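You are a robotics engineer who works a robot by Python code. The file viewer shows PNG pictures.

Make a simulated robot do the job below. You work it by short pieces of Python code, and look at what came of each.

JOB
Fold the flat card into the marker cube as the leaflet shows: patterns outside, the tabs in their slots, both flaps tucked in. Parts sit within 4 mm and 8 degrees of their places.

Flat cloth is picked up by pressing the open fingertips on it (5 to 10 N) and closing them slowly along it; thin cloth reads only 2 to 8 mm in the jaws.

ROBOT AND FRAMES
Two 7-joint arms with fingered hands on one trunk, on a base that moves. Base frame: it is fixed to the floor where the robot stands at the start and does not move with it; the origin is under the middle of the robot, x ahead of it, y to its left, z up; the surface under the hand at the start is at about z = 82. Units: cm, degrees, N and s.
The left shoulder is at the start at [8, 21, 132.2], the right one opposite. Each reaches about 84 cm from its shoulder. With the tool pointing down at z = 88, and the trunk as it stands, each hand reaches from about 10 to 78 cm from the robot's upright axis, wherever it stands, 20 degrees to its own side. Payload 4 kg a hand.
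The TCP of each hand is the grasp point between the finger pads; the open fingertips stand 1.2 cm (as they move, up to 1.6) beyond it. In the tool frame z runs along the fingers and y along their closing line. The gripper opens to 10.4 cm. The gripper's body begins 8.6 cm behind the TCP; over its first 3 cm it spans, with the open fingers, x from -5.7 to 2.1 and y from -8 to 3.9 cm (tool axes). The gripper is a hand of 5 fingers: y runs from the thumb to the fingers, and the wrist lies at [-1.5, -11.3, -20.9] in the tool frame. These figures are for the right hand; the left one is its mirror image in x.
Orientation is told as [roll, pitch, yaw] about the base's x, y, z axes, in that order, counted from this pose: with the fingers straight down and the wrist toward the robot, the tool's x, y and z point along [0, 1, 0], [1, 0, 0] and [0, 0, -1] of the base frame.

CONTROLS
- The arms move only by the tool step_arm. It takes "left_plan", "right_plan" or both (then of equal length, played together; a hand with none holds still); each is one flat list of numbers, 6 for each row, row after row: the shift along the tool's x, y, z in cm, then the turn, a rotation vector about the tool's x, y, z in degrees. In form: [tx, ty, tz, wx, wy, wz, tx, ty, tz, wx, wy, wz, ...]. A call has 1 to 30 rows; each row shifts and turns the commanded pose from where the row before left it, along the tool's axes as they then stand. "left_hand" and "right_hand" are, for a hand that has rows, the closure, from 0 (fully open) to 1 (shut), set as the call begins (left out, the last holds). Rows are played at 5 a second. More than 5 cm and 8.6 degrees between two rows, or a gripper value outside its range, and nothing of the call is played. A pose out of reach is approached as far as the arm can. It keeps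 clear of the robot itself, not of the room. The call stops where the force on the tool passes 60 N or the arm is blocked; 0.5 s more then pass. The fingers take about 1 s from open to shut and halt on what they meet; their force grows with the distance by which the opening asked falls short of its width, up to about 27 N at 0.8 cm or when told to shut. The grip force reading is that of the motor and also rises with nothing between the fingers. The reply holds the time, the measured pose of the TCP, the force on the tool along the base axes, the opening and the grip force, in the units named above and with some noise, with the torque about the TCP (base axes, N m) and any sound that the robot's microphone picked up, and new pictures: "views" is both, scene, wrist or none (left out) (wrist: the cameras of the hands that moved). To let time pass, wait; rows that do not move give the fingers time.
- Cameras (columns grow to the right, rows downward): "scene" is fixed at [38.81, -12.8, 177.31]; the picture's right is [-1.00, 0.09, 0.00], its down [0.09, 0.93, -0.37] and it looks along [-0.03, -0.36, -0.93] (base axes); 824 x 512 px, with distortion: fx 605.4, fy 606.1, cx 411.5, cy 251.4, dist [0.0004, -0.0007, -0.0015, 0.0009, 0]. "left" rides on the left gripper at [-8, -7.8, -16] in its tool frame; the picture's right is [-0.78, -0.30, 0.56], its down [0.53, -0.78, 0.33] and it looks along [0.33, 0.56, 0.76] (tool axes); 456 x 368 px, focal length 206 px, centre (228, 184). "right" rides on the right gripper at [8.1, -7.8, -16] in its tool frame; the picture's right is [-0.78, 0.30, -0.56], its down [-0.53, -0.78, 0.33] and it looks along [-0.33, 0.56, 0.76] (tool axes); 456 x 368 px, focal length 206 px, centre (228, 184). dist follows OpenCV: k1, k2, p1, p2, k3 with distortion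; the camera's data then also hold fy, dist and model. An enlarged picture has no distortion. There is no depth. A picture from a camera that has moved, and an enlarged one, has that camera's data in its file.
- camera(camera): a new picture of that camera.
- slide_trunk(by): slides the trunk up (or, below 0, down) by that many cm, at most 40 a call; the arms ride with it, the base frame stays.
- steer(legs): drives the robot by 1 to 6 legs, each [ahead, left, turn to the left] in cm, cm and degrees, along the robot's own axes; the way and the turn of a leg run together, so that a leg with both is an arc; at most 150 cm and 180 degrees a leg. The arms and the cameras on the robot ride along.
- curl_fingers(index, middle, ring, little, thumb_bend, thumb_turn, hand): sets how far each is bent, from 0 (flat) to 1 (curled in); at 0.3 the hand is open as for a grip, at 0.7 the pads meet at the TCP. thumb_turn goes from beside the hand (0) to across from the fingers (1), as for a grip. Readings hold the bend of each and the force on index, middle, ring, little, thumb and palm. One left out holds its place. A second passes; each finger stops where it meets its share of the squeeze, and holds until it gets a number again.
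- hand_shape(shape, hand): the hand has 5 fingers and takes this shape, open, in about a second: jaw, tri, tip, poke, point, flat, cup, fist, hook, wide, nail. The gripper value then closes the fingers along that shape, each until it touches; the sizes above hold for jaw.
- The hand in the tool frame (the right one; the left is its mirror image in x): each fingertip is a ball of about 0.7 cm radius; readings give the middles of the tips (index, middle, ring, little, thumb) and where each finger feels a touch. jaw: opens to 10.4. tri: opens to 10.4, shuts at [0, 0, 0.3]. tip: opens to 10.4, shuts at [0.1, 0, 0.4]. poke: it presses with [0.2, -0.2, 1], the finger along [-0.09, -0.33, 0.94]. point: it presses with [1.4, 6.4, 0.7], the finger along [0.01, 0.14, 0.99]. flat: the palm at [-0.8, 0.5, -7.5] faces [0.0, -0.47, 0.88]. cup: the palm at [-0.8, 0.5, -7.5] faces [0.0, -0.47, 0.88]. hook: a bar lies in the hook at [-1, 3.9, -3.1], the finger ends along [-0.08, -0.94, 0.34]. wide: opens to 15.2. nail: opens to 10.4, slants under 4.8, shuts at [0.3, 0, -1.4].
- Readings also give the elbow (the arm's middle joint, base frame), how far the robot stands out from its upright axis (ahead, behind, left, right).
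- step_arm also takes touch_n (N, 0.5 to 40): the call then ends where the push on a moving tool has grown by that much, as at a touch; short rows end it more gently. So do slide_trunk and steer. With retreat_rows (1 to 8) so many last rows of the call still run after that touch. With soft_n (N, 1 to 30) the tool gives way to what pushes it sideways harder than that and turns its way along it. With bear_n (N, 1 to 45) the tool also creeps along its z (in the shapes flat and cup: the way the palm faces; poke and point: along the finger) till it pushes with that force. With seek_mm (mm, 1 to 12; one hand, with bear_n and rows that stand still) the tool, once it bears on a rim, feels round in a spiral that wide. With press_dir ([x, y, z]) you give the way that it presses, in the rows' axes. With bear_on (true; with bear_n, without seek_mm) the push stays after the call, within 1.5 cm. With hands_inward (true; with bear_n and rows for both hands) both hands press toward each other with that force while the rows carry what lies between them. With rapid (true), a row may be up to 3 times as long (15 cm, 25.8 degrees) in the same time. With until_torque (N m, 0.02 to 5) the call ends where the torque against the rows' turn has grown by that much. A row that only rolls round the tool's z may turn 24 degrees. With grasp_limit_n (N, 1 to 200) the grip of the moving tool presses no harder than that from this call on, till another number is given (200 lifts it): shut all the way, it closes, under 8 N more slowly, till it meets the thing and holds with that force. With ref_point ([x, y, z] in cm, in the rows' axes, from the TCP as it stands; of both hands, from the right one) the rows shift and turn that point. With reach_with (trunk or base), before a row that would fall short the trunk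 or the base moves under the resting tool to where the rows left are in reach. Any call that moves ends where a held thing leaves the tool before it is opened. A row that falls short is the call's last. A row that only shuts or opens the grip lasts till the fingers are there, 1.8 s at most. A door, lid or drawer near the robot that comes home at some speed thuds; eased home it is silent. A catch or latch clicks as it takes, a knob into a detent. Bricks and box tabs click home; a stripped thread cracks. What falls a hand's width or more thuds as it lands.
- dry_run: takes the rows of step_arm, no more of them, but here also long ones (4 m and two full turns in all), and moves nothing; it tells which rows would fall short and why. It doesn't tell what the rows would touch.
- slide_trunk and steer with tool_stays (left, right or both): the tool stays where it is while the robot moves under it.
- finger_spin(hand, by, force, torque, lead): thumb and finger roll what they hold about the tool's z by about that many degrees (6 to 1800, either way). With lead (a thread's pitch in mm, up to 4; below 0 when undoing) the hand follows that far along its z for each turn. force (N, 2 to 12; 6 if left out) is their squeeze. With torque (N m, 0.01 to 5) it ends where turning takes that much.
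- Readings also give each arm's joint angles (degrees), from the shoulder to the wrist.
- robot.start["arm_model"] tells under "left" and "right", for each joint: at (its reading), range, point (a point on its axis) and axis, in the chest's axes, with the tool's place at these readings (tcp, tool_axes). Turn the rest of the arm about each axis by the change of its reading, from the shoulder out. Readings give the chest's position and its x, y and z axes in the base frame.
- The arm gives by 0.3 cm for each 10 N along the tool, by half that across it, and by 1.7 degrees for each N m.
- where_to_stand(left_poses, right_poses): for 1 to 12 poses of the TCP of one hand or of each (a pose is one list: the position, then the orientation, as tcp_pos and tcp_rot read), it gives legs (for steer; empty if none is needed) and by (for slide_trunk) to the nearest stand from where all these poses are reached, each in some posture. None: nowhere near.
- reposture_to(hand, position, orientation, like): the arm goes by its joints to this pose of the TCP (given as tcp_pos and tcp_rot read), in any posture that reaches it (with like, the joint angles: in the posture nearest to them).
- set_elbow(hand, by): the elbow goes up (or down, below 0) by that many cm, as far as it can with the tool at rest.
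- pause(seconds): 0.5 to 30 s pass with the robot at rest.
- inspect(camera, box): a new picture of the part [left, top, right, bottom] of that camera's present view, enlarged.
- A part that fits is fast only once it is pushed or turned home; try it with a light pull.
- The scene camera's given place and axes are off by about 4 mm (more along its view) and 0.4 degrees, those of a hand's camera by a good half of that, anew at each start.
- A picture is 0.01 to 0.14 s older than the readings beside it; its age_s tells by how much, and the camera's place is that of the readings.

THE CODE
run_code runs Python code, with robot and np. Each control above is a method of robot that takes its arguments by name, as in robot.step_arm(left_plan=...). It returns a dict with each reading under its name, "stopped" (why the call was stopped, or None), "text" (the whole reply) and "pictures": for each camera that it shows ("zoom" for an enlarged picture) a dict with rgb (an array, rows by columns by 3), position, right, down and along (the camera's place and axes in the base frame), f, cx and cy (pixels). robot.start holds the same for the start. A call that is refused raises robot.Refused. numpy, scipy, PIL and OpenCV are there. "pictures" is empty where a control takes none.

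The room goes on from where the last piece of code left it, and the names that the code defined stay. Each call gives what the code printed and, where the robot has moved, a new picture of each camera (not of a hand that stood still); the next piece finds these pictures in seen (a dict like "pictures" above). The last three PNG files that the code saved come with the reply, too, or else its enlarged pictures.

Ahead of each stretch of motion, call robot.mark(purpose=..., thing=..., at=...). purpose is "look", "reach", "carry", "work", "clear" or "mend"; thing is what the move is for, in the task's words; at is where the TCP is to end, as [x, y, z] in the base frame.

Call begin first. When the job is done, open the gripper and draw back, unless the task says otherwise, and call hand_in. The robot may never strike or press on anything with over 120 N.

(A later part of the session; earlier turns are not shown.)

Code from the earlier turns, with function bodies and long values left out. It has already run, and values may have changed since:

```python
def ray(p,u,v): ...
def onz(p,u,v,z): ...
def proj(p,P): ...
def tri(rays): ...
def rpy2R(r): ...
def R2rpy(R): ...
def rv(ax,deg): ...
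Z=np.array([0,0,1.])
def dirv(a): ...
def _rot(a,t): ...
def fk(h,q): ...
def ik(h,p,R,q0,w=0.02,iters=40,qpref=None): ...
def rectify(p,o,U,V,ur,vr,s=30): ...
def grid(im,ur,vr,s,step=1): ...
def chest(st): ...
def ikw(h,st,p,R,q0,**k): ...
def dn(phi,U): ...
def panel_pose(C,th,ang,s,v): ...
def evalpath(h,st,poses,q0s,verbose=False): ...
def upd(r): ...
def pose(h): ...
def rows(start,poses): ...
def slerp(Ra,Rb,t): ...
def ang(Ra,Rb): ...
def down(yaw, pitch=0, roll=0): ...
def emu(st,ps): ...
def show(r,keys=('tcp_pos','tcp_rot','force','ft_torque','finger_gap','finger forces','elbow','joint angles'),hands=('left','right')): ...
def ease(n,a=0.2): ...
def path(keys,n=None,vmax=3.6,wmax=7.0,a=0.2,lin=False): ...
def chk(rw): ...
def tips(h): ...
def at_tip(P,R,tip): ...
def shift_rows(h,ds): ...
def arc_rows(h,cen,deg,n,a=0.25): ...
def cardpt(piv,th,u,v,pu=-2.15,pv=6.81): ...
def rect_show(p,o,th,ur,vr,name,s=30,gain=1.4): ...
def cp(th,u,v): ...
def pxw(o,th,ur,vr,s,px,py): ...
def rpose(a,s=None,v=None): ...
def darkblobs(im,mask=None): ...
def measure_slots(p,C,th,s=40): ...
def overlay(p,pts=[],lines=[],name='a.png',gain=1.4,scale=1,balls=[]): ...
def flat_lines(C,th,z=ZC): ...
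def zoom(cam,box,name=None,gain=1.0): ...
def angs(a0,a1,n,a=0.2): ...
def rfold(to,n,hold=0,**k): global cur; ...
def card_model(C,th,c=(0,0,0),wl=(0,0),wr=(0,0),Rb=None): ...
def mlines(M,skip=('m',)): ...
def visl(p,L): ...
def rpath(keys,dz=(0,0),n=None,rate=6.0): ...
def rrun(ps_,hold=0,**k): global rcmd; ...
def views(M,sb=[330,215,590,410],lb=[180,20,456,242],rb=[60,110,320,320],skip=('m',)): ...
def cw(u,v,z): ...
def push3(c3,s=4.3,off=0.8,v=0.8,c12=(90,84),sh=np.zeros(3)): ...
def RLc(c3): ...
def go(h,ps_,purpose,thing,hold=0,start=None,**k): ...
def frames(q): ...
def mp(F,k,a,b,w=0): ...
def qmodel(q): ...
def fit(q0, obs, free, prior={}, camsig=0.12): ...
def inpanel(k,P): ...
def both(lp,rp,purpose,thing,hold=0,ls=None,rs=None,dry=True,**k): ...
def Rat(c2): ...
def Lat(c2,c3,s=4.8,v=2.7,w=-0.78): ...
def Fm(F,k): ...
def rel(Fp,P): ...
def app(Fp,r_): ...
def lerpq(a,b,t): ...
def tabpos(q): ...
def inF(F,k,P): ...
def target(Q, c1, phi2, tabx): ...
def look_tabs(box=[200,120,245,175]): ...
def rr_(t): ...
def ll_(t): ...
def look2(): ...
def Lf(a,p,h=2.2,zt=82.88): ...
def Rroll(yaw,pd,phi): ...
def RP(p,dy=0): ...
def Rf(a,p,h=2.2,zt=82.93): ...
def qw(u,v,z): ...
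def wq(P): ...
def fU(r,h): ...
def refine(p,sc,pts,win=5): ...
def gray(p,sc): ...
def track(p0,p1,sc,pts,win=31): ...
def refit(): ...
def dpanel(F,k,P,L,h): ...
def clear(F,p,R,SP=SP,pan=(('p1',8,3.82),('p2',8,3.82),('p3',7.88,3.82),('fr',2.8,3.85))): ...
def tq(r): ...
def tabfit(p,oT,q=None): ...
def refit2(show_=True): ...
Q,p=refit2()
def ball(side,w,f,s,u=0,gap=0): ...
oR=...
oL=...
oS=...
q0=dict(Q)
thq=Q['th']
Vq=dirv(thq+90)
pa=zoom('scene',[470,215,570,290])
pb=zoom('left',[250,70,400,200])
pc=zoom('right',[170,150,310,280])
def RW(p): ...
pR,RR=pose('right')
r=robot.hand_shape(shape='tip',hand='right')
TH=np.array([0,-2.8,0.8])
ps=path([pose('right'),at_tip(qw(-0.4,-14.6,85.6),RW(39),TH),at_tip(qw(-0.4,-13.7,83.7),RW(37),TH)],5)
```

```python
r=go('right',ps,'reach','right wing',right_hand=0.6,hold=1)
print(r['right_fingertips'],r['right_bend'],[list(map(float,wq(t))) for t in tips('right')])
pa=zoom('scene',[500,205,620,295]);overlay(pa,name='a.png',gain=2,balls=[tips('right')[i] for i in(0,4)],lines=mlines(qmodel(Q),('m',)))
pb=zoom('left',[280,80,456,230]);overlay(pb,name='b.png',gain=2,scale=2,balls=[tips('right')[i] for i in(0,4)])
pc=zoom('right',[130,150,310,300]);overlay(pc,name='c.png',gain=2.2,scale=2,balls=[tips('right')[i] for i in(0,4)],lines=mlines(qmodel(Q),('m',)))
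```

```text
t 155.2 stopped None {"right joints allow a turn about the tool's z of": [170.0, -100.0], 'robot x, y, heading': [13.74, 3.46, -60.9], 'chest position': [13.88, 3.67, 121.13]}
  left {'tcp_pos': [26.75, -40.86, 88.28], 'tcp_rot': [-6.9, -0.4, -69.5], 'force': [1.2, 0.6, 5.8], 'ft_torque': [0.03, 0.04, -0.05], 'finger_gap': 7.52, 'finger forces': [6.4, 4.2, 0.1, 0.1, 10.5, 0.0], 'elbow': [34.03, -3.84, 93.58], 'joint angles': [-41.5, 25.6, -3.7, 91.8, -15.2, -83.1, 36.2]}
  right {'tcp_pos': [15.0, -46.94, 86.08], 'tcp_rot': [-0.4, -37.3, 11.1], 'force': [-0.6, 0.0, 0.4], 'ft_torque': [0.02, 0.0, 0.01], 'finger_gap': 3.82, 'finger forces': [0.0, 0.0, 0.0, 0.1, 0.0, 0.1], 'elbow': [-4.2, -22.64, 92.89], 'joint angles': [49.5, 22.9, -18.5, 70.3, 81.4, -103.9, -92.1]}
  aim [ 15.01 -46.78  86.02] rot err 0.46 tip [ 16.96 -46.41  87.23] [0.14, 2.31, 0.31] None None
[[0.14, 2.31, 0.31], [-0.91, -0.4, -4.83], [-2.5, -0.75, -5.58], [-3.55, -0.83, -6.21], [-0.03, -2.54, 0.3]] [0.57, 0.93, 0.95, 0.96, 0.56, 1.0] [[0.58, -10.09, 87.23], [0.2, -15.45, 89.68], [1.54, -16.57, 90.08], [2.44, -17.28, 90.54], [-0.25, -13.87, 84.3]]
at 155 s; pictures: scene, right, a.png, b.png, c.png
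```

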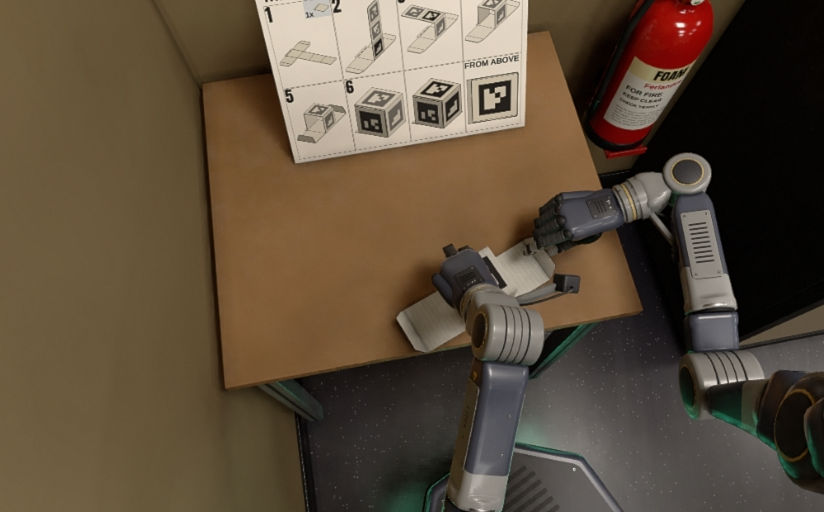

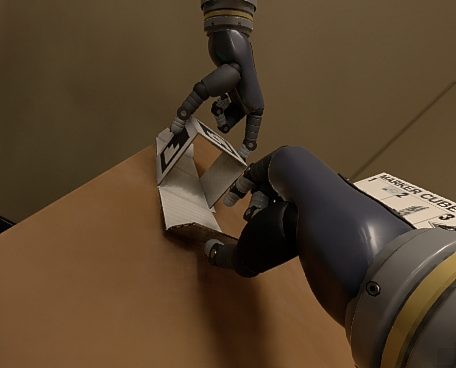

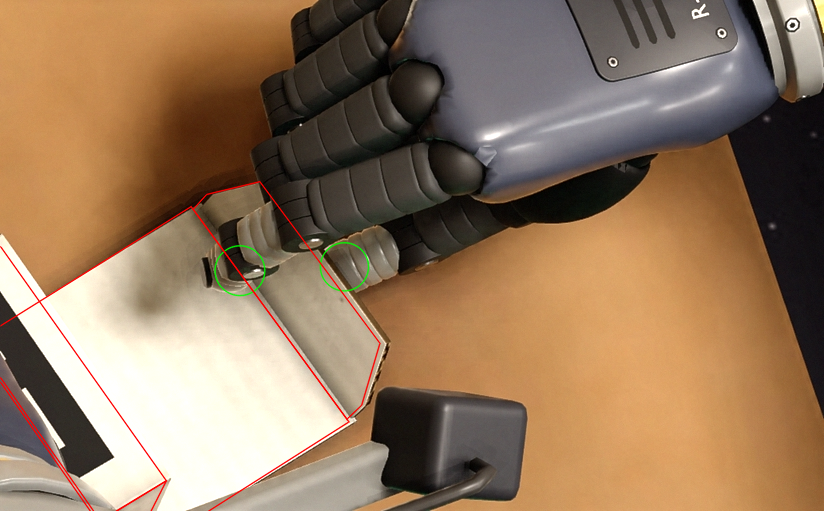

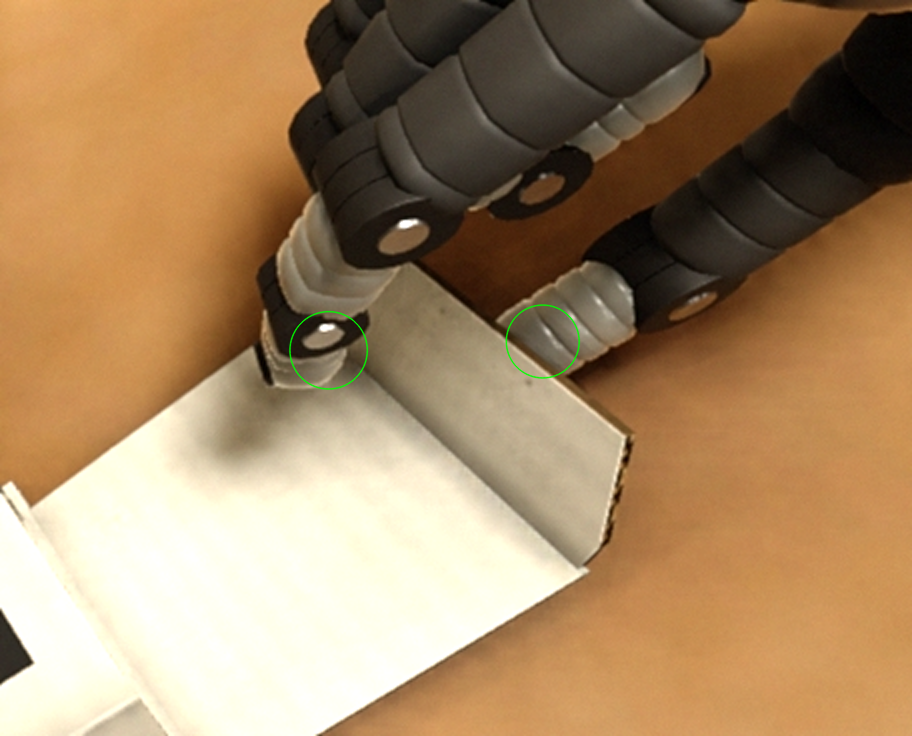

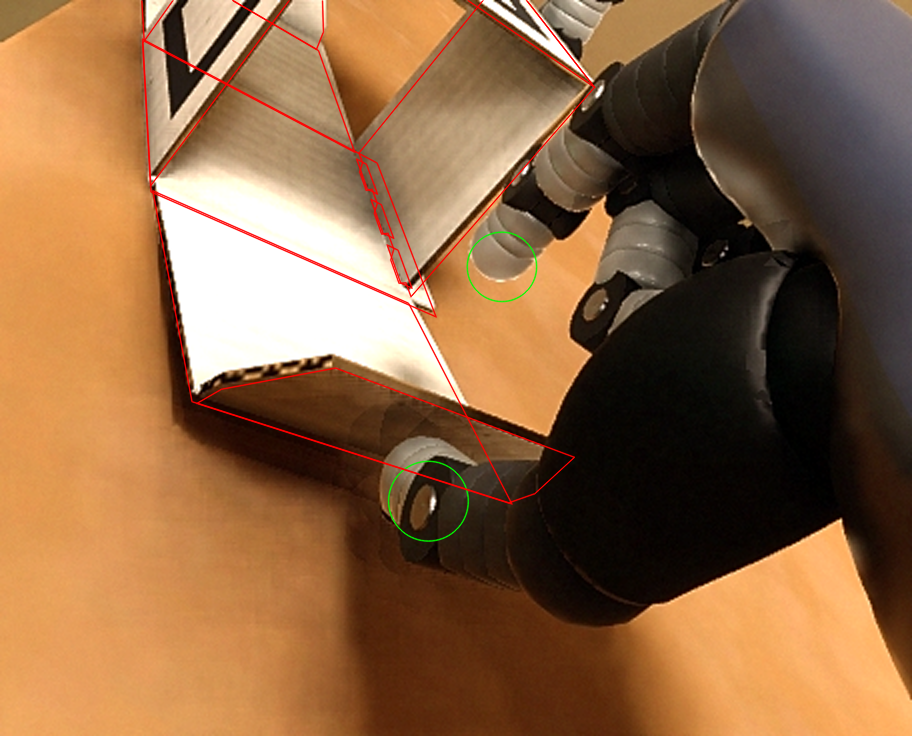

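```python
TH=np.array([0,-2.35,0.3]);IX=np.array([0.1,2.65,0.33]);rt=0.78
def wpt(side,w,a,nrm,u=0):
    # point a along the wing from its hinge, nrm outside it
    sg=-1 if side=='r' else 1;wr=np.radians(w)
    return qw(u,sg*(4+a*np.cos(wr)+nrm*np.sin(wr)),82.15+a*np.sin(wr)-nrm*np.cos(wr))
def thumb_path(side,w0,f0,s0,ws,pit,u=0,extra=0.55):
    out=[];D=rt+0.1
    for w,p_ in zip(ws,pit):
        al=np.radians(w-w0+p_-pit[0]);s=s0-rt*al;f=np.radians(f0)
        if s>=0: a=7.72+s*np.cos(f)+D*np.sin(f);nr=-s*np.sin(f)+D*np.cos(f)
        else:
            nu=f+s/rt
            t=np.clip((np.radians(35)-nu)/np.radians(28),0,1)*extra
            arc=nu*D-t
            if arc>=0:a=7.72+D*np.sin(arc/D);nr=D*np.cos(arc/D)
            else:a=7.72+arc;nr=D
        out.append((wpt(side,w,a,nr,u),a,nr))
    return out
ws=[6,11,20,31,43,55,66,73,76];pit=[37,38,41,44.5,48,52,55.5,57.5,58]
tp=thumb_path('r',6,59,0.5,ws,pit,u=-0.4)
ps=[at_tip(tp[0][0]-0.75*Vq+0.45*Z,RW(37),TH),at_tip(tp[0][0]-0.3*Vq+0.03*Z,RW(37),TH)]
for (P,a,nr),w,p_ in zip(tp,ws,pit):
    ps.append(at_tip(P,RW(p_),TH));q=dict(Q);q.update(wr=w,fr=59);F=frames(q);p,R=ps[-1]
    print(w,wq(P),round(a,2),round(nr,2),'index',wq(p+R@IX),round(dpanel(F,'fr',p+R@IX,2.8,3.85)-0.66,2),round(dpanel(F,'p2',p+R@IX,8,3.82)-0.66,2))
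print(chk(rows(pose('right'),ps)))
d=robot.dry_run(right_plan=rows(pose('right'),ps));print(d['text'][:100])
```

```text
6 [ -0.4  -12.69  83.04] 8.73 0.02 index [ 0.54 -8.79 86.02] 3.16 5.7
11 [ -0.4  -12.55  83.72] 8.69 0.09 index [ 0.53 -8.7  86.77] 3.02 5.18
20 [ -0.4  -12.17  84.87] 8.61 0.23 index [ 0.49 -8.48 88.13] 2.6 4.32
31 [ -0.4  -11.5   86.18] 8.5 0.4 index [ 0.43 -8.01 89.67] 1.95 3.45
43 [ -0.4  -10.53  87.43] 8.37 0.59 index [ 0.38 -7.25 91.12] 1.3 2.8
55 [-0.4  -9.3  88.36] 8.13 0.78 index [ 0.31 -6.28 92.28] 0.85 2.49
66 [-0.4  -7.91 88.77] 7.64 0.88 index [ 0.24 -5.12 92.87] 0.67 2.26
73 [-0.4  -6.98 88.89] 7.32 0.88 index [ 0.21 -4.34 93.09] 0.72 2.23
76 [-0.4  -6.61 88.96] 7.24 0.88 index [ 0.2  -4.   93.19] 0.81 2.28
(11, np.float64(1.58), np.float64(4.0))
every row is in reach
right fingertips at the last pose, as now bent (base frame): [[22.3, -43.4, 92
at 155 s; pictures: scene
```

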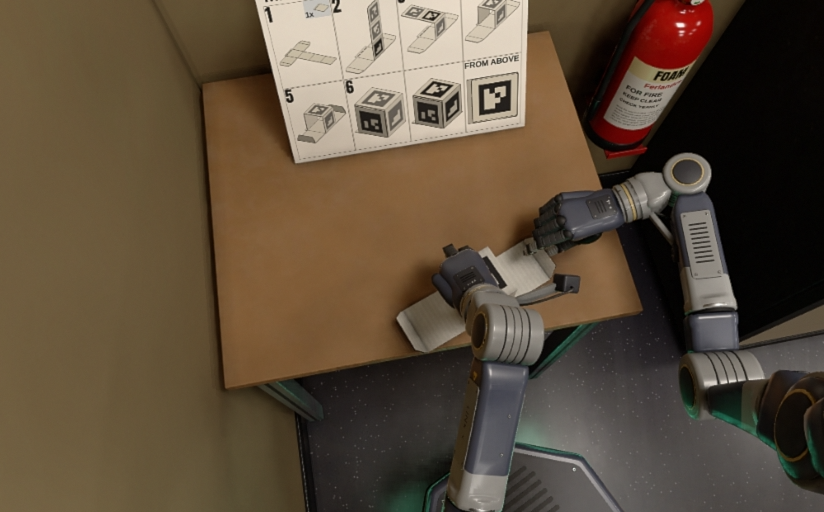

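```python
r=go('right',ps,'work','right wing')
print(r['right_fingertips'],[list(map(float,wq(t))) for t in tips('right')],fU(r,'right'),fU(r,'left'))
q=dict(Q);q.update(wr=76,fr=59)
pa,pb,pc=views(qmodel(q),[440,215,560,305],[230,110,370,222],[120,140,300,300])
```

```text
t 157.7 stopped None {"right joints allow a turn about the tool's z of": [230.0, -100.0], 'robot x, y, heading': [13.74, 3.46, -60.9], 'chest position': [13.89, 3.68, 121.13]}
  left {'tcp_pos': [26.76, -40.85, 88.27], 'tcp_rot': [-6.9, -0.4, -69.5], 'force': [1.1, -0.8, 4.8], 'ft_torque': [0.06, 0.02, -0.02], 'finger_gap': 7.52, 'finger forces': [6.6, 4.2, 0.1, 0.0, 10.4, 0.0], 'elbow': [34.03, -3.84, 93.58], 'joint angles': [-41.6, 25.6, -3.7, 91.8, -15.2, -83.1, 36.3]}
  right {'tcp_pos': [20.87, -43.72, 91.0], 'tcp_rot': [0.6, -57.6, 10.7], 'force': [-1.3, 0.1, -0.8], 'ft_torque': [-0.01, 0.05, 0.02], 'finger_gap': 4.09, 'finger forces': [0.0, 0.0, 0.1, 0.0, 0.6, 0.0], 'elbow': [-2.65, -19.63, 91.67], 'joint angles': [43.0, 16.3, -15.1, 72.1, 98.5, -100.7, -91.2]}
  aim [ 20.64 -43.82  91.12] rot err 0.55 tip [ 22.67 -43.34  93.13] [0.04, 2.78, 0.41] None [None, None, None, None, [0.26, -2.26, 0.91]]
[[0.04, 2.78, 0.41], [-0.92, -0.38, -4.69], [-2.48, -0.65, -5.48], [-3.73, -0.79, -6.17], [-0.03, -2.78, 0.23]] [[0.31, -3.62, 93.13], [-0.29, -9.66, 93.19], [1.01, -10.85, 93.37], [2.05, -11.8, 93.62], [-0.45, -6.66, 88.53]] [-0.66 -1.12 -0.8 ] [1.2  0.64 4.8 ]
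at 158 s; pictures: scene, right, a.png, b.png, c.png
```

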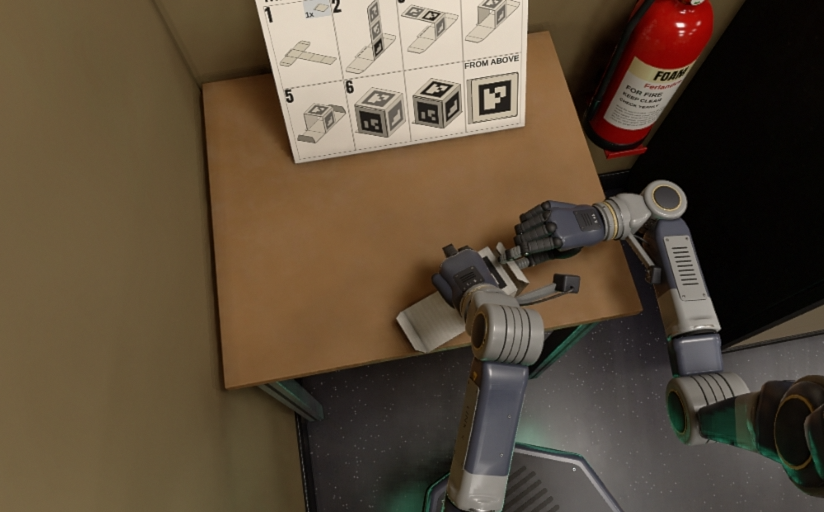

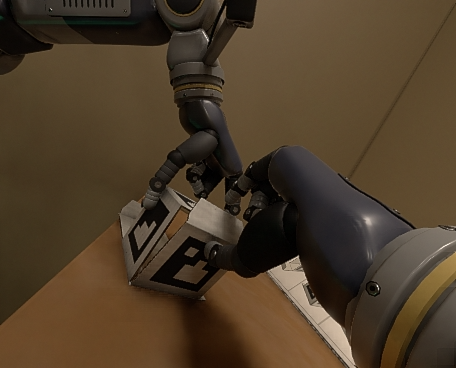

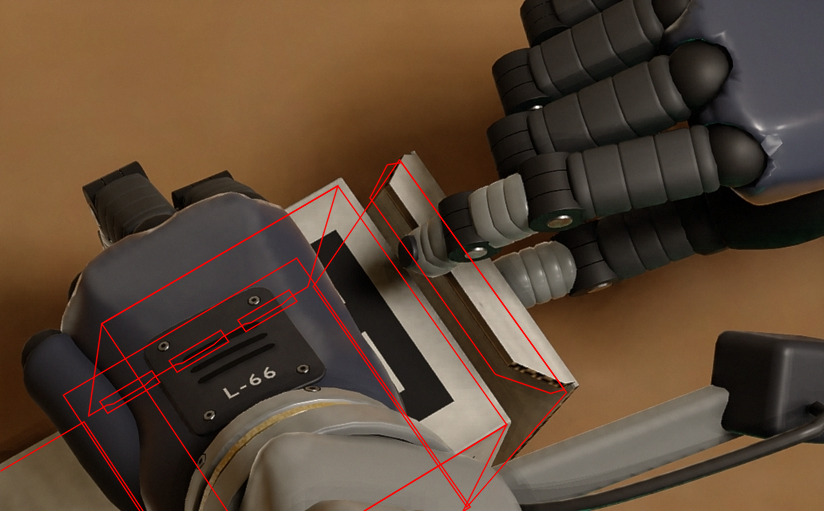

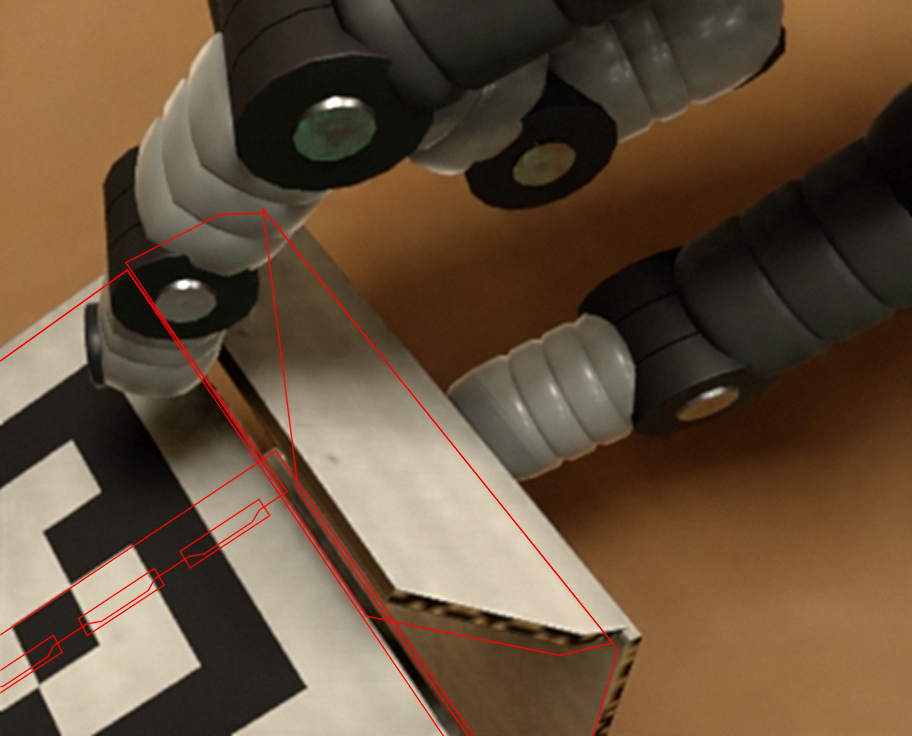

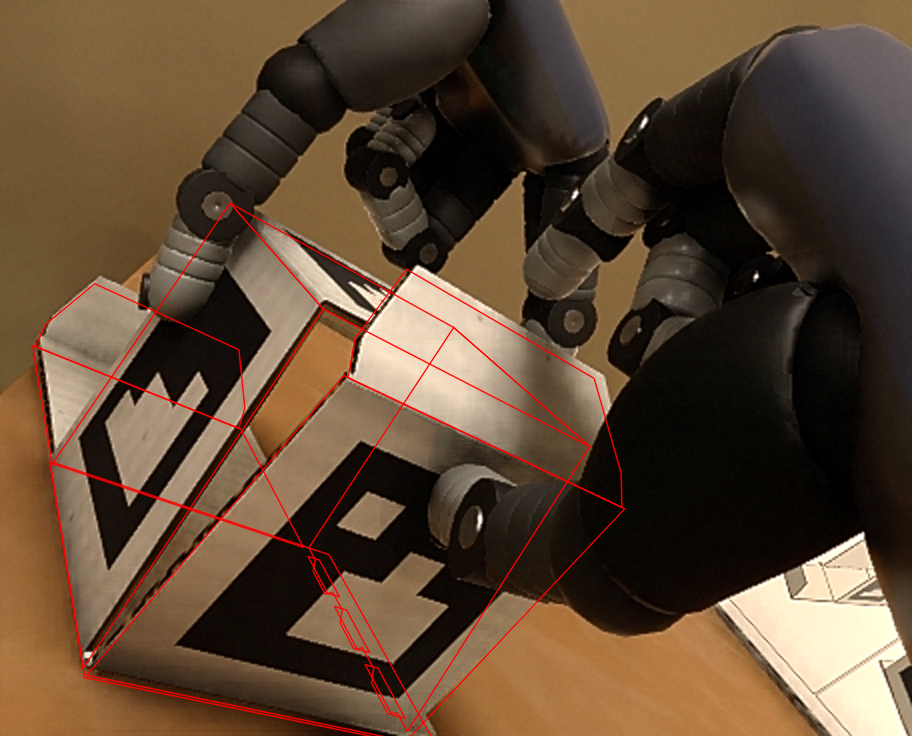

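```python
oR=[('wr',6.8,-2.8,-0.1,362,441),('wr',1.2,-2.8,-0.1,175,644),('wr',1.2,2.8,-0.1,400,697),('fr',2.8,-2.92,-0.1,417,266),('p1',6.8,-2.8,-0.1,272,331),('p1',1.2,-2.8,-0.1,108,569),('p1',1.2,2.8,-0.1,79,437)]
oL=[('fr',2.8,-2.92,-0.1,395,589),('wr',7.72,-3.95,-0.1,641,636),('p2',1.2,-2.8,-0.1,306,687)]
oS=[('fr',2.8,-2.92,-0.1,513,361),('wr',7.72,-3.95,-0.1,578,384),('wr',7.72,3.95,-0.1,413,151),('p2',1.2,-2.8,-0.1,455,403),('p2',6.8,-2.8,-0.1,335,229)]
q0=dict(Q);q0.update(wr=75,fr=57)
q=fit(q0,[(pa,1,oS),(pb,2,oL),(pc,2,oR)],['x','y','z','th','wr','fr'],{'z':(82.15,0.1)})
F=frames(q)
Pi,e=tri([ray(pa,427,252),ray(pb,165/2,338/2),ray(pc,556/2,268/2)]);print('index',wq(Pi),e,np.round(inF(F,'fr',Pi),2),np.round(pose('right')[1].T@(Pi-pose('right')[0]),2))
Pt,e=tri([ray(pa,517,279),ray(pb,500/2,425/2),ray(pc,470/2,505/2)]);print('thumb',wq(Pt),e,np.round(inF(F,'wr',Pt),2),np.round(pose('right')[1].T@(Pt-pose('right')[0]),2))
print(wq(mp(F,'fr',2.8,0)),wq(mp(F,'fr',0,0)),wq(mp(F,'p2',4,-3.82)))
```

```text
{'x': 25.76, 'y': -41.51, 'z': 82.2, 'th': -64.35, 'wr': 74.37, 'fr': 57.45}
res [0.02, 0.02, 0.01, 0.07, 0.1, 0.02, 0.03, 0.05, 0.05, 0.07, 0.03, 0.05, 0.08, 0.06, 0.04] cam [ 0.08  0.06 -0.06 -0.02  0.03  0.03 -0.06 -0.09 -0.04]
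index [ 0.37 -3.78 93.25] [0.07, 0.06, 0.04] [ 4.26  0.37 -0.67] [-0.06  2.81  0.22]
thumb [-0.5  -6.73 88.72] [0.21, 0.14, 0.11] [ 7.   -0.48 -0.83] [ 0.   -2.67  0.06]
[-0.   -4.25 91.72] [-0.02 -6.12 89.63] [ 0.05 -3.86 90.2 ]
at 158 s; pictures: none, as the robot has not moved
```

```python
Q.update(x=25.76,y=-41.5,th=-64.2,wr=74.4,fr=57.5,z=82.18);thq=Q['th'];Uq=dirv(thq);Vq=dirv(thq+90);Cq=np.array([Q['x'],Q['y'],0])
TH=np.array([0,-2.6,0.2])
pR,RR=pose('right');Pt=pR+RR@TH;print(wq(Pt))
ps=[at_tip(Pt+np.array([0,0,0.03]),RW(62),TH),at_tip(Pt+np.array([0,0,0.05]),RW(66),TH)]
r=go('right',ps,'work','right flap')
r=robot.curl_fingers(index=0.705,hand='right');show(r,hands=('right',))
print(r['right_fingertips'],r['right_bend'],r.get('right_touch'),[list(map(float,wq(t))) for t in tips('right')])
pa,pb,pc=views(qmodel(Q),[440,215,560,305],[230,110,370,222],[120,140,300,300])
```

```text
[-0.45 -6.55 88.7 ]
t 158.6 stopped None {"right joints allow a turn about the tool's z of": [240.0, -90.0], 'robot x, y, heading': [13.74, 3.46, -60.9], 'chest position': [13.89, 3.68, 121.13]}
  left {'tcp_pos': [26.76, -40.85, 88.27], 'tcp_rot': [-6.9, -0.4, -69.5], 'force': [0.9, 0.0, 5.1], 'ft_torque': [0.05, 0.03, -0.02], 'finger_gap': 7.52, 'finger forces': [6.5, 4.1, 0.0, 0.0, 10.4, 0.1], 'elbow': [34.03, -3.84, 93.58], 'joint angles': [-41.6, 25.6, -3.7, 91.8, -15.2, -83.1, 36.3]}
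  right {'tcp_pos': [20.43, -43.79, 91.34], 'tcp_rot': [-0.9, -66.2, 11.3], 'force': [-0.8, -0.7, 0.4], 'ft_torque': [-0.02, 0.05, 0.04], 'finger_gap': 4.41, 'finger forces': [0.0, 0.0, 0.1, 0.0, 0.4, 0.0], 'elbow': [-2.35, -19.63, 91.55], 'joint angles': [42.2, 16.1, -13.5, 66.0, 105.5, -102.8, -96.1]}
  aim [ 20.53 -43.78  91.2 ] rot err 0.53 tip [ 21.89 -43.46  93.72] [0.04, 2.78, 0.41] None [None, None, None, None, [0.17, -2.46, 0.82]]
t 159.9 stopped None {'robot x, y, heading': [13.74, 3.46, -60.9], 'chest position': [13.88, 3.68, 121.13]}
  right {'tcp_pos': [20.41, -43.84, 91.29], 'tcp_rot': [-0.6, -66.2, 11.1], 'force': [-0.8, 0.0, 0.4], 'ft_torque': [-0.01, 0.03, -0.02], 'finger_gap': 2.82, 'finger forces': [0.4, 0.0, 0.1, 0.0, 0.6, 0.0], 'elbow': [-2.35, -19.63, 91.55], 'joint angles': [42.2, 16.2, -13.5, 65.9, 105.4, -102.8, -96.1]}
[[0.67, 1.33, 0.51], [-0.92, -0.38, -4.69], [-2.48, -0.65, -5.48], [-3.73, -0.79, -6.17], [0.0, -2.91, 0.25]] [0.64, 0.93, 0.95, 0.96, 0.55, 1.0] [[0.72, 1.04, 0.96], None, None, None, [0.2, -2.43, 0.81]] [[-0.61, -4.69, 92.3], [-0.51, -10.36, 92.84], [0.78, -11.58, 92.92], [1.8, -12.57, 93.07], [-0.46, -6.75, 88.53]]
at 160 s; pictures: scene, right, a.png, b.png, c.png
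```

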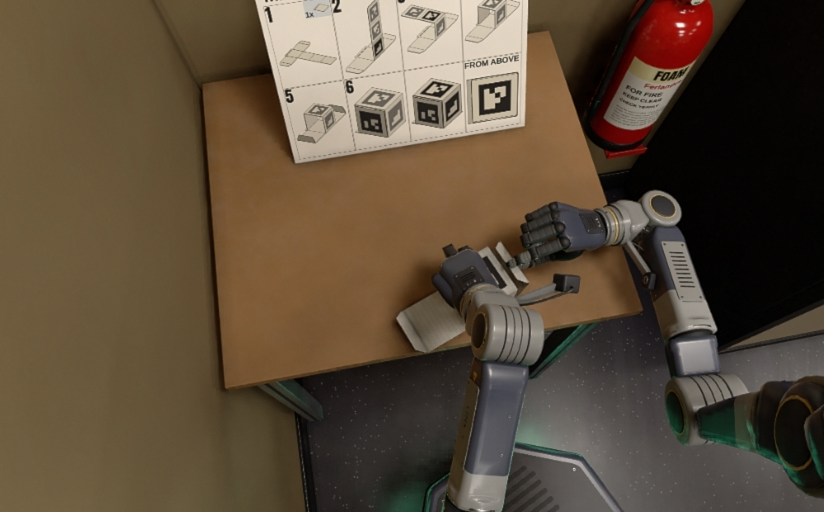

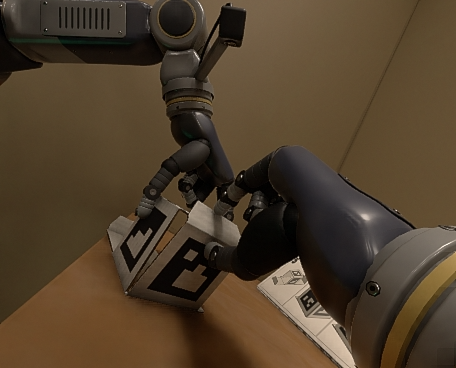

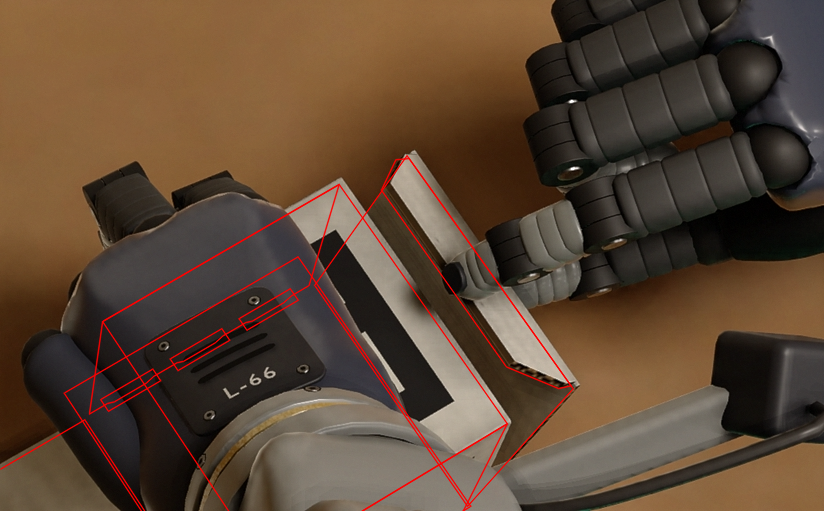

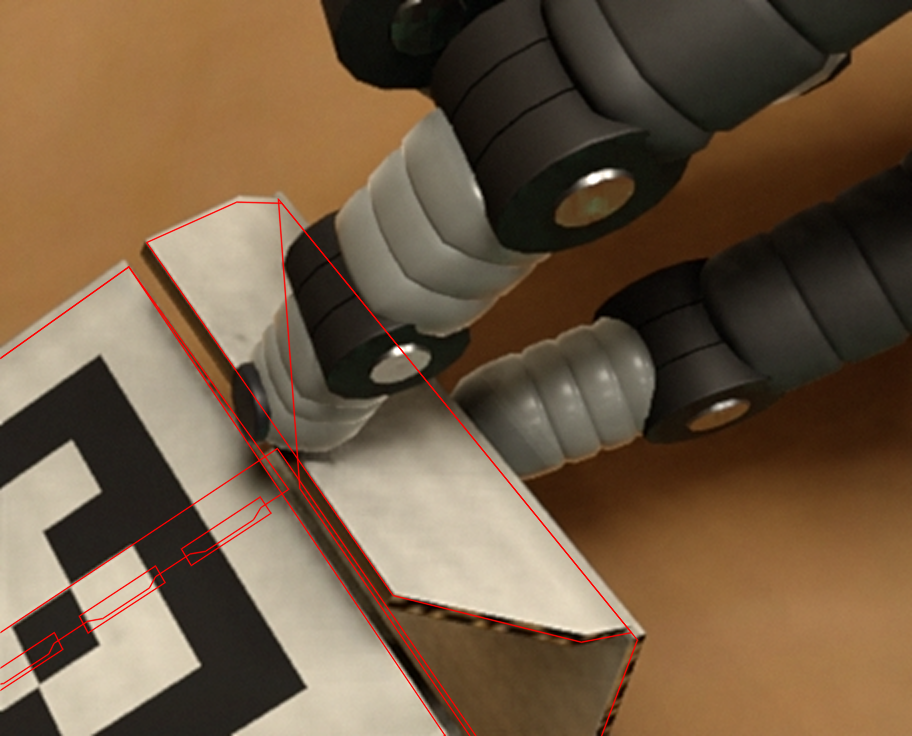

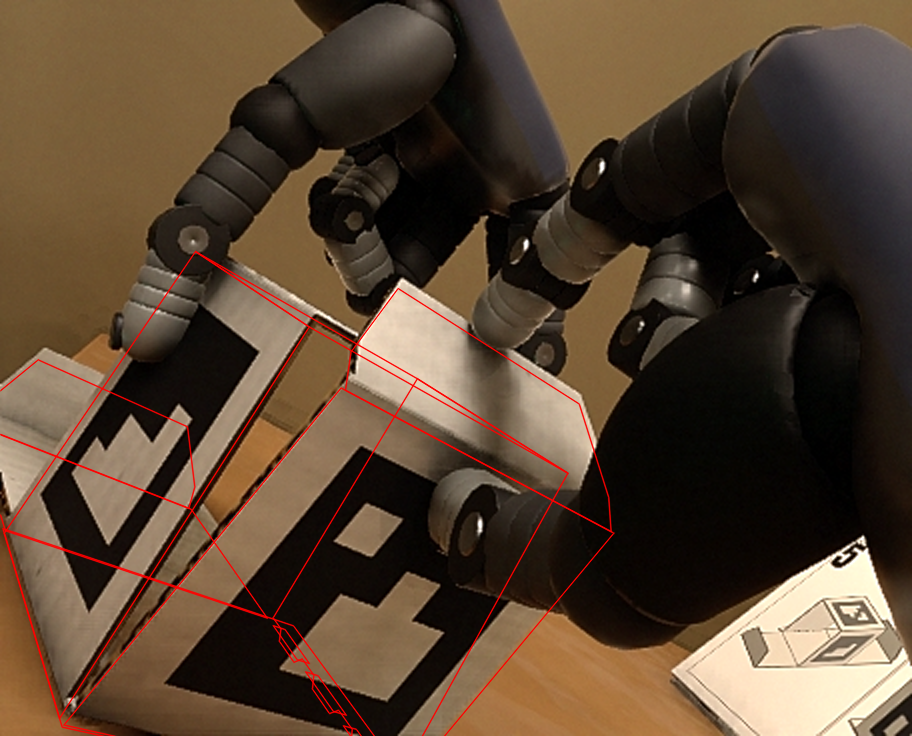

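```python
TH=np.array([0,-2.7,0.2])
pR,RR=pose('right');Pt=pR+RR@TH;print(wq(Pt))
up=wpt('r',74.4,1,0)-wpt('r',74.4,0,0)
ps=[at_tip(Pt+up*0.25,RW(68),TH),at_tip(Pt+up*0.5+0.03*Vq,RW(70),TH)]
r=go('right',ps,'work','right flap')
print(r['right_fingertips'],r['right_bend'])
r=robot.curl_fingers(index=0.712,hand='right');show(r,hands=('right',))
print(r['right_fingertips'],r['right_bend'],r.get('right_touch'),[list(map(float,wq(t))) for t in tips('right')])
pa,pb,pc=views(qmodel(Q),[440,215,560,305],[230,110,370,222],[120,140,300,300])
```

```text
[-0.45 -6.71 88.74]
t 161.2 stopped stopped in row 2 (right hand): the held thing left the tool; the commanded pose is now the measured one {"right joints allow a turn about the tool's z of": [250.0, -80.0], 'robot x, y, heading': [13.74, 3.46, -60.9], 'chest position': [13.9, 3.63, 121.12], 'stopped in row 2 (right hand)': 'the held thing left the tool; the commanded pose is now the measured one'}
  left {'tcp_pos': [26.75, -40.86, 88.31], 'tcp_rot': [-6.8, -0.3, -69.4], 'force': [1.1, 1.3, 0.7], 'ft_torque': [0.04, 0.02, 0.0], 'finger_gap': 7.52, 'finger forces': [6.4, 4.3, 0.0, 0.0, 10.6, 0.1], 'elbow': [33.81, -3.82, 93.39], 'joint angles': [-41.6, 25.7, -3.7, 91.8, -15.3, -83.4, 36.3]}
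  right {'tcp_pos': [20.21, -43.91, 91.55], 'tcp_rot': [-0.1, -68.9, 11.0], 'force': [-0.1, -0.4, 0.4], 'ft_torque': [-0.01, 0.03, 0.02], 'finger_gap': 2.08, 'finger forces': [0.1, 0.0, 0.0, 0.1, 0.5, 0.0], 'elbow': [-2.7, -19.91, 91.99], 'joint angles': [41.7, 16.8, -13.0, 63.7, 107.8, -103.8, -96.8]}
  aim [ 20.15 -43.92  91.83] rot err 1.11 tip [ 20.71 -43.18  91.98] [0.62, 0.63, 0.43] None [None, None, None, None, [0.19, -2.44, 0.81]]
[[0.62, 0.63, 0.43], [-0.92, -0.38, -4.69], [-2.48, -0.65, -5.48], [-3.73, -0.79, -6.17], [0.0, -2.91, 0.25]] [0.7, 0.93, 0.95, 0.96, 0.55, 1.0]
t 162.2 stopped None {'robot x, y, heading': [13.74, 3.46, -60.9], 'chest position': [13.89, 3.63, 121.12]}
  right {'tcp_pos': [20.14, -43.88, 91.62], 'tcp_rot': [-0.2, -68.9, 11.0], 'force': [-0.6, -0.6, 0.0], 'ft_torque': [-0.01, -0.01, -0.02], 'finger_gap': 1.83, 'finger forces': [0.1, 0.0, 0.0, 0.0, 0.4, 0.0], 'elbow': [-2.7, -19.91, 91.99], 'joint angles': [41.7, 16.6, -13.0, 63.8, 107.8, -103.8, -96.8]}
[[0.6, 0.44, 0.33], [-0.92, -0.38, -4.69], [-2.48, -0.65, -5.48], [-3.73, -0.79, -6.17], [0.0, -2.91, 0.25]] [0.71, 0.93, 0.95, 0.96, 0.55, 1.0] [None, None, None, None, [0.25, -2.48, 0.78]] [[-0.76, -5.49, 91.91], [-0.58, -10.69, 92.96], [0.71, -11.9, 92.99], [1.74, -12.89, 93.11], [-0.51, -6.88, 88.82]]
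at 162 s; pictures: scene, right, a.png, b.png, c.png
```

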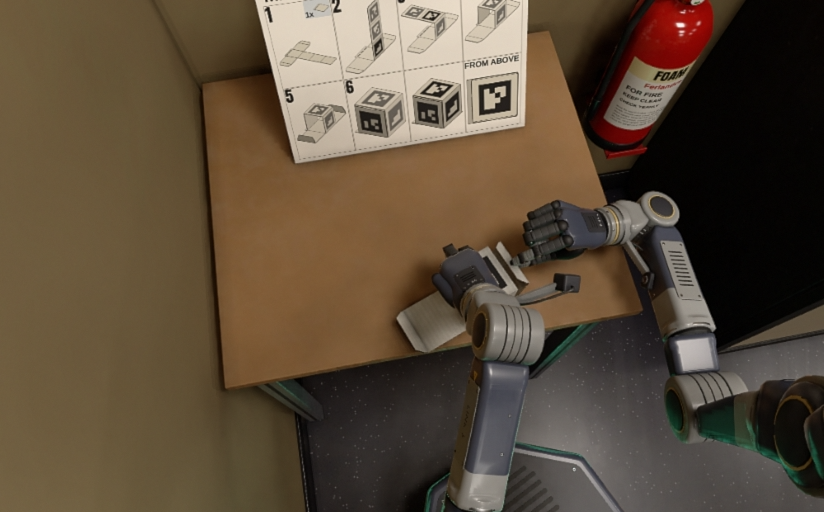

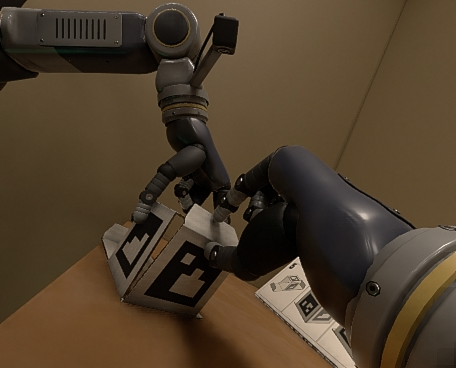

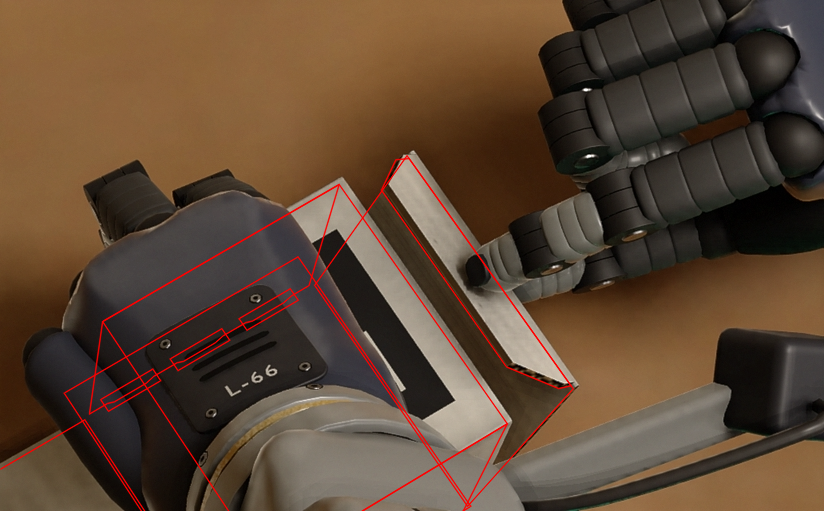

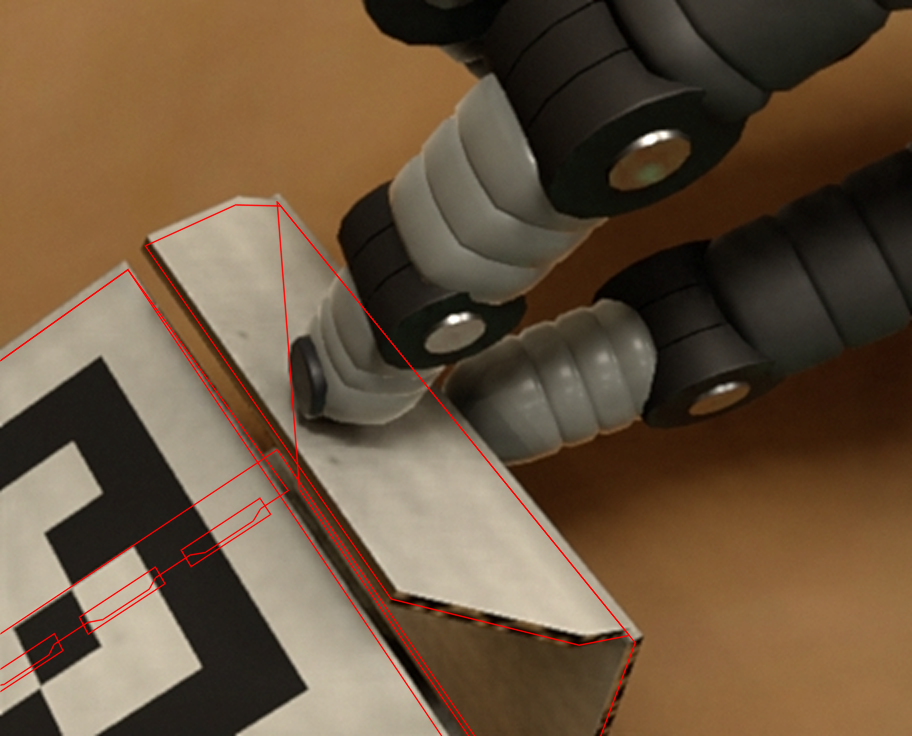

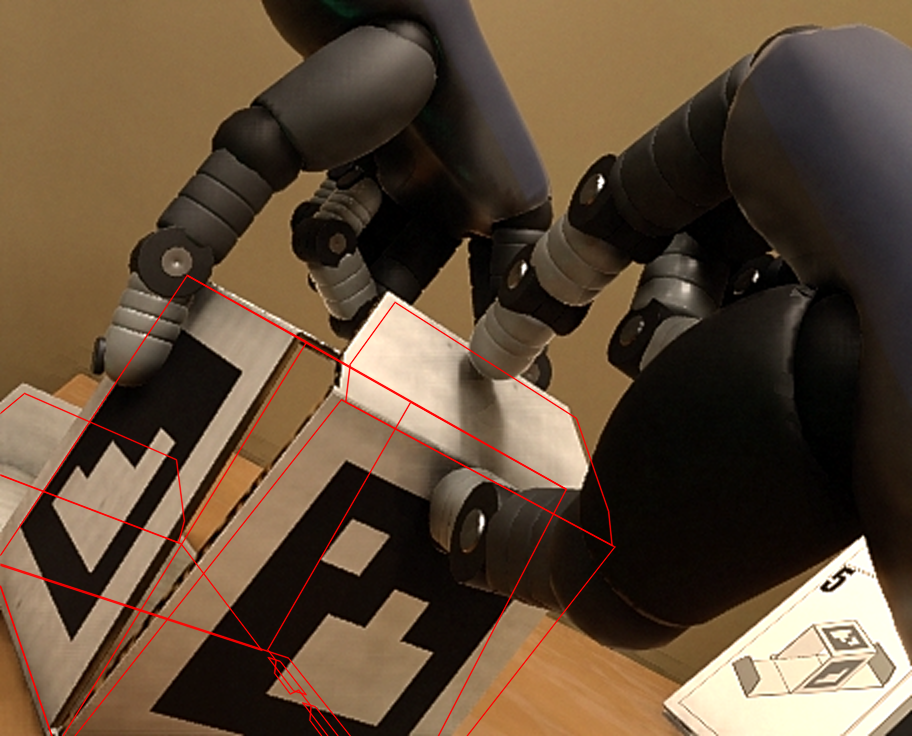

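```python
pR,RR=pose('right');F=frames(Q)
Pi,e=tri([ray(pa,490,268),ray(pb,368/2,372/2),ray(pc,497/2,349/2)]);print('index',wq(Pi),e,np.round(inF(F,'fr',Pi),2),np.round(RR.T@(Pi-pR),2))
IX=np.array([0.55,0.45,0.3]);TH=np.array([0,-2.8,0.15])
print(np.round(inF(F,'fr',pR+RR@IX),2),np.round(inF(F,'wr',pR+RR@TH),2))
from scipy.optimize import brentq
def vblock(side,w,f,s,u,RWf,IX,TH,lo=35,hi=85):
    P,F=ball(side,w,f,s,u)
    g=lambda p_: inF(F,'w'+side,P+RWf(p_)@(TH-IX))[2]+0.1+rt
    p_=brentq(g,lo,hi);R=RWf(p_);return at_tip(P,R,IX),p_,F,inF(F,'w'+side,P+R@(TH-IX))[0]
ps=[]
for w,f,s in((73,62,2.05),(70.5,74,1.85),(68,88,1.65),(66.5,100,1.45),(66.5,107,1.35)):
    pp,p_,F,a=vblock('r',w,f,s,-0.6,RW,IX,TH);ps.append(pp)
    print(w,f,s,'pitch',round(p_,1),'thumb at',round(a,2),'index',wq(pp[0]+pp[1]@IX),'flap tip',wq(mp(F,'fr',2.8,0,-0.1)))
```

```text
index [-0.66 -5.3  91.96] [0.17, 0.1, 0.2] [ 2.27 -0.66 -0.99] [0.55 0.56 0.51]
[ 2.09 -0.72 -1.14] [ 7.31 -0.52 -1.01]
73 62 2.05 pitch 66.0 thumb at 7.03 index [-0.6  -5.34 91.55] flap tip [ 0.   -4.35 91.61]
70.5 74 1.85 pitch 65.6 thumb at 6.75 index [-0.6  -5.51 91.15] flap tip [ 0.   -4.36 91.16]
68 88 1.65 pitch 66.7 thumb at 6.39 index [-0.6  -5.69 90.7 ] flap tip [ 0.   -4.37 90.57]
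66.5 100 1.45 pitch 69.9 thumb at 6.0 index [-0.6  -5.85 90.34] flap tip [ 0.   -4.38 90.01]
66.5 107 1.35 pitch 71.2 thumb at 5.79 index [-0.6  -5.82 90.17] flap tip [-0.   -4.31 89.68]
at 162 s; pictures: none, as the robot has not moved
```

```python
IX=np.array([0.55,0.5,0.4]);TH=np.array([0,-2.75,0.25])
ps=[]
for w,f,s in((72.5,61,2.1),(70,73,1.9),(67.5,86,1.72),(66.2,98,1.55),(66,106,1.45)):
    pp,p_,F,a=vblock('r',w,f,s,-0.6,RW,IX,TH);ps.append(pp);print(round(p_,1),round(a,2),wq(pp[0]+pp[1]@IX))
pL,RL=pose('left');lp=[(pL-Z*0.1*min(1,k/2),RL) for k in range(1,6)]
rr=rows(pose('right'),ps)+[0]*6;rl=rows(pose('left'),lp)+[0]*6
d=robot.dry_run(right_plan=rr,left_plan=rl);print(d['text'][:60],chk(rr))
robot.mark(purpose='work',thing='right flap',at=[float(x) for x in ps[-1][0]])
r=robot.step_arm(right_plan=rr,left_plan=rl);show(r)
print(r['right_fingertips'],r.get('right_touch'),[list(map(float,wq(t))) for t in tips('right')],fU(r,'left'))
q=dict(Q);q.update(wr=66.5,fr=106)
pa,pb,pc=views(qmodel(q),[440,215,560,305],[230,110,370,222],[120,140,300,300])
```

```text
66.2 7.09 [-0.6  -5.43 91.59]
65.4 6.82 [-0.6  -5.58 91.18]
66.1 6.5 [-0.6  -5.75 90.76]
68.0 6.14 [-0.6  -5.83 90.4 ]
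69.3 5.89 [-0.6  -5.81 90.19]
every row is in reach
left fingertips at the last pose, as n (6, np.float64(0.46), np.float64(2.75))
t 163.9 stopped None {"left joints allow a turn about the tool's z of": [200.0, -140.0], "right joints allow a turn about the tool's z of": [250.0, -80.0], 'robot x, y, heading': [13.74, 3.46, -60.9], 'chest position': [13.87, 3.67, 121.13]}
  left {'tcp_pos': [26.74, -40.84, 88.29], 'tcp_rot': [-6.8, -0.4, -69.3], 'force': [0.5, -0.7, 2.9], 'ft_torque': [0.06, 0.04, 0.01], 'finger_gap': 7.53, 'finger forces': [6.8, 4.3, 0.1, 0.0, 10.2, 0.0], 'elbow': [34.05, -3.72, 92.93], 'joint angles': [-41.6, 25.6, -3.7, 91.8, -15.3, -83.2, 36.4]}
  right {'tcp_pos': [19.98, -44.21, 90.0], 'tcp_rot': [1.1, -69.6, 10.0], 'force': [-1.5, 0.9, 2.2], 'ft_torque': [0.02, 0.05, -0.01], 'finger_gap': 1.8, 'finger forces': [2.2, 0.0, 0.0, 0.1, 0.8, 0.0], 'elbow': [-2.31, -20.16, 92.16], 'joint angles': [41.5, 17.8, -12.7, 58.6, 107.5, -105.3, -100.2]}
[[0.52, 0.42, 0.31], [-0.92, -0.38, -4.69], [-2.48, -0.65, -5.48], [-3.73, -0.79, -6.17], [0.0, -2.91, 0.25]] [[0.48, 0.04, 0.61], None, None, None, [0.24, -2.35, 0.71]] [[-0.47, -5.83, 90.29], [-0.33, -11.0, 91.27], [0.96, -12.2, 91.28], [2.0, -13.19, 91.38], [-0.29, -7.13, 87.19]] [0.85 0.15 2.9 ]
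at 164 s; pictures: scene, right, a.png, b.png, c.png
```

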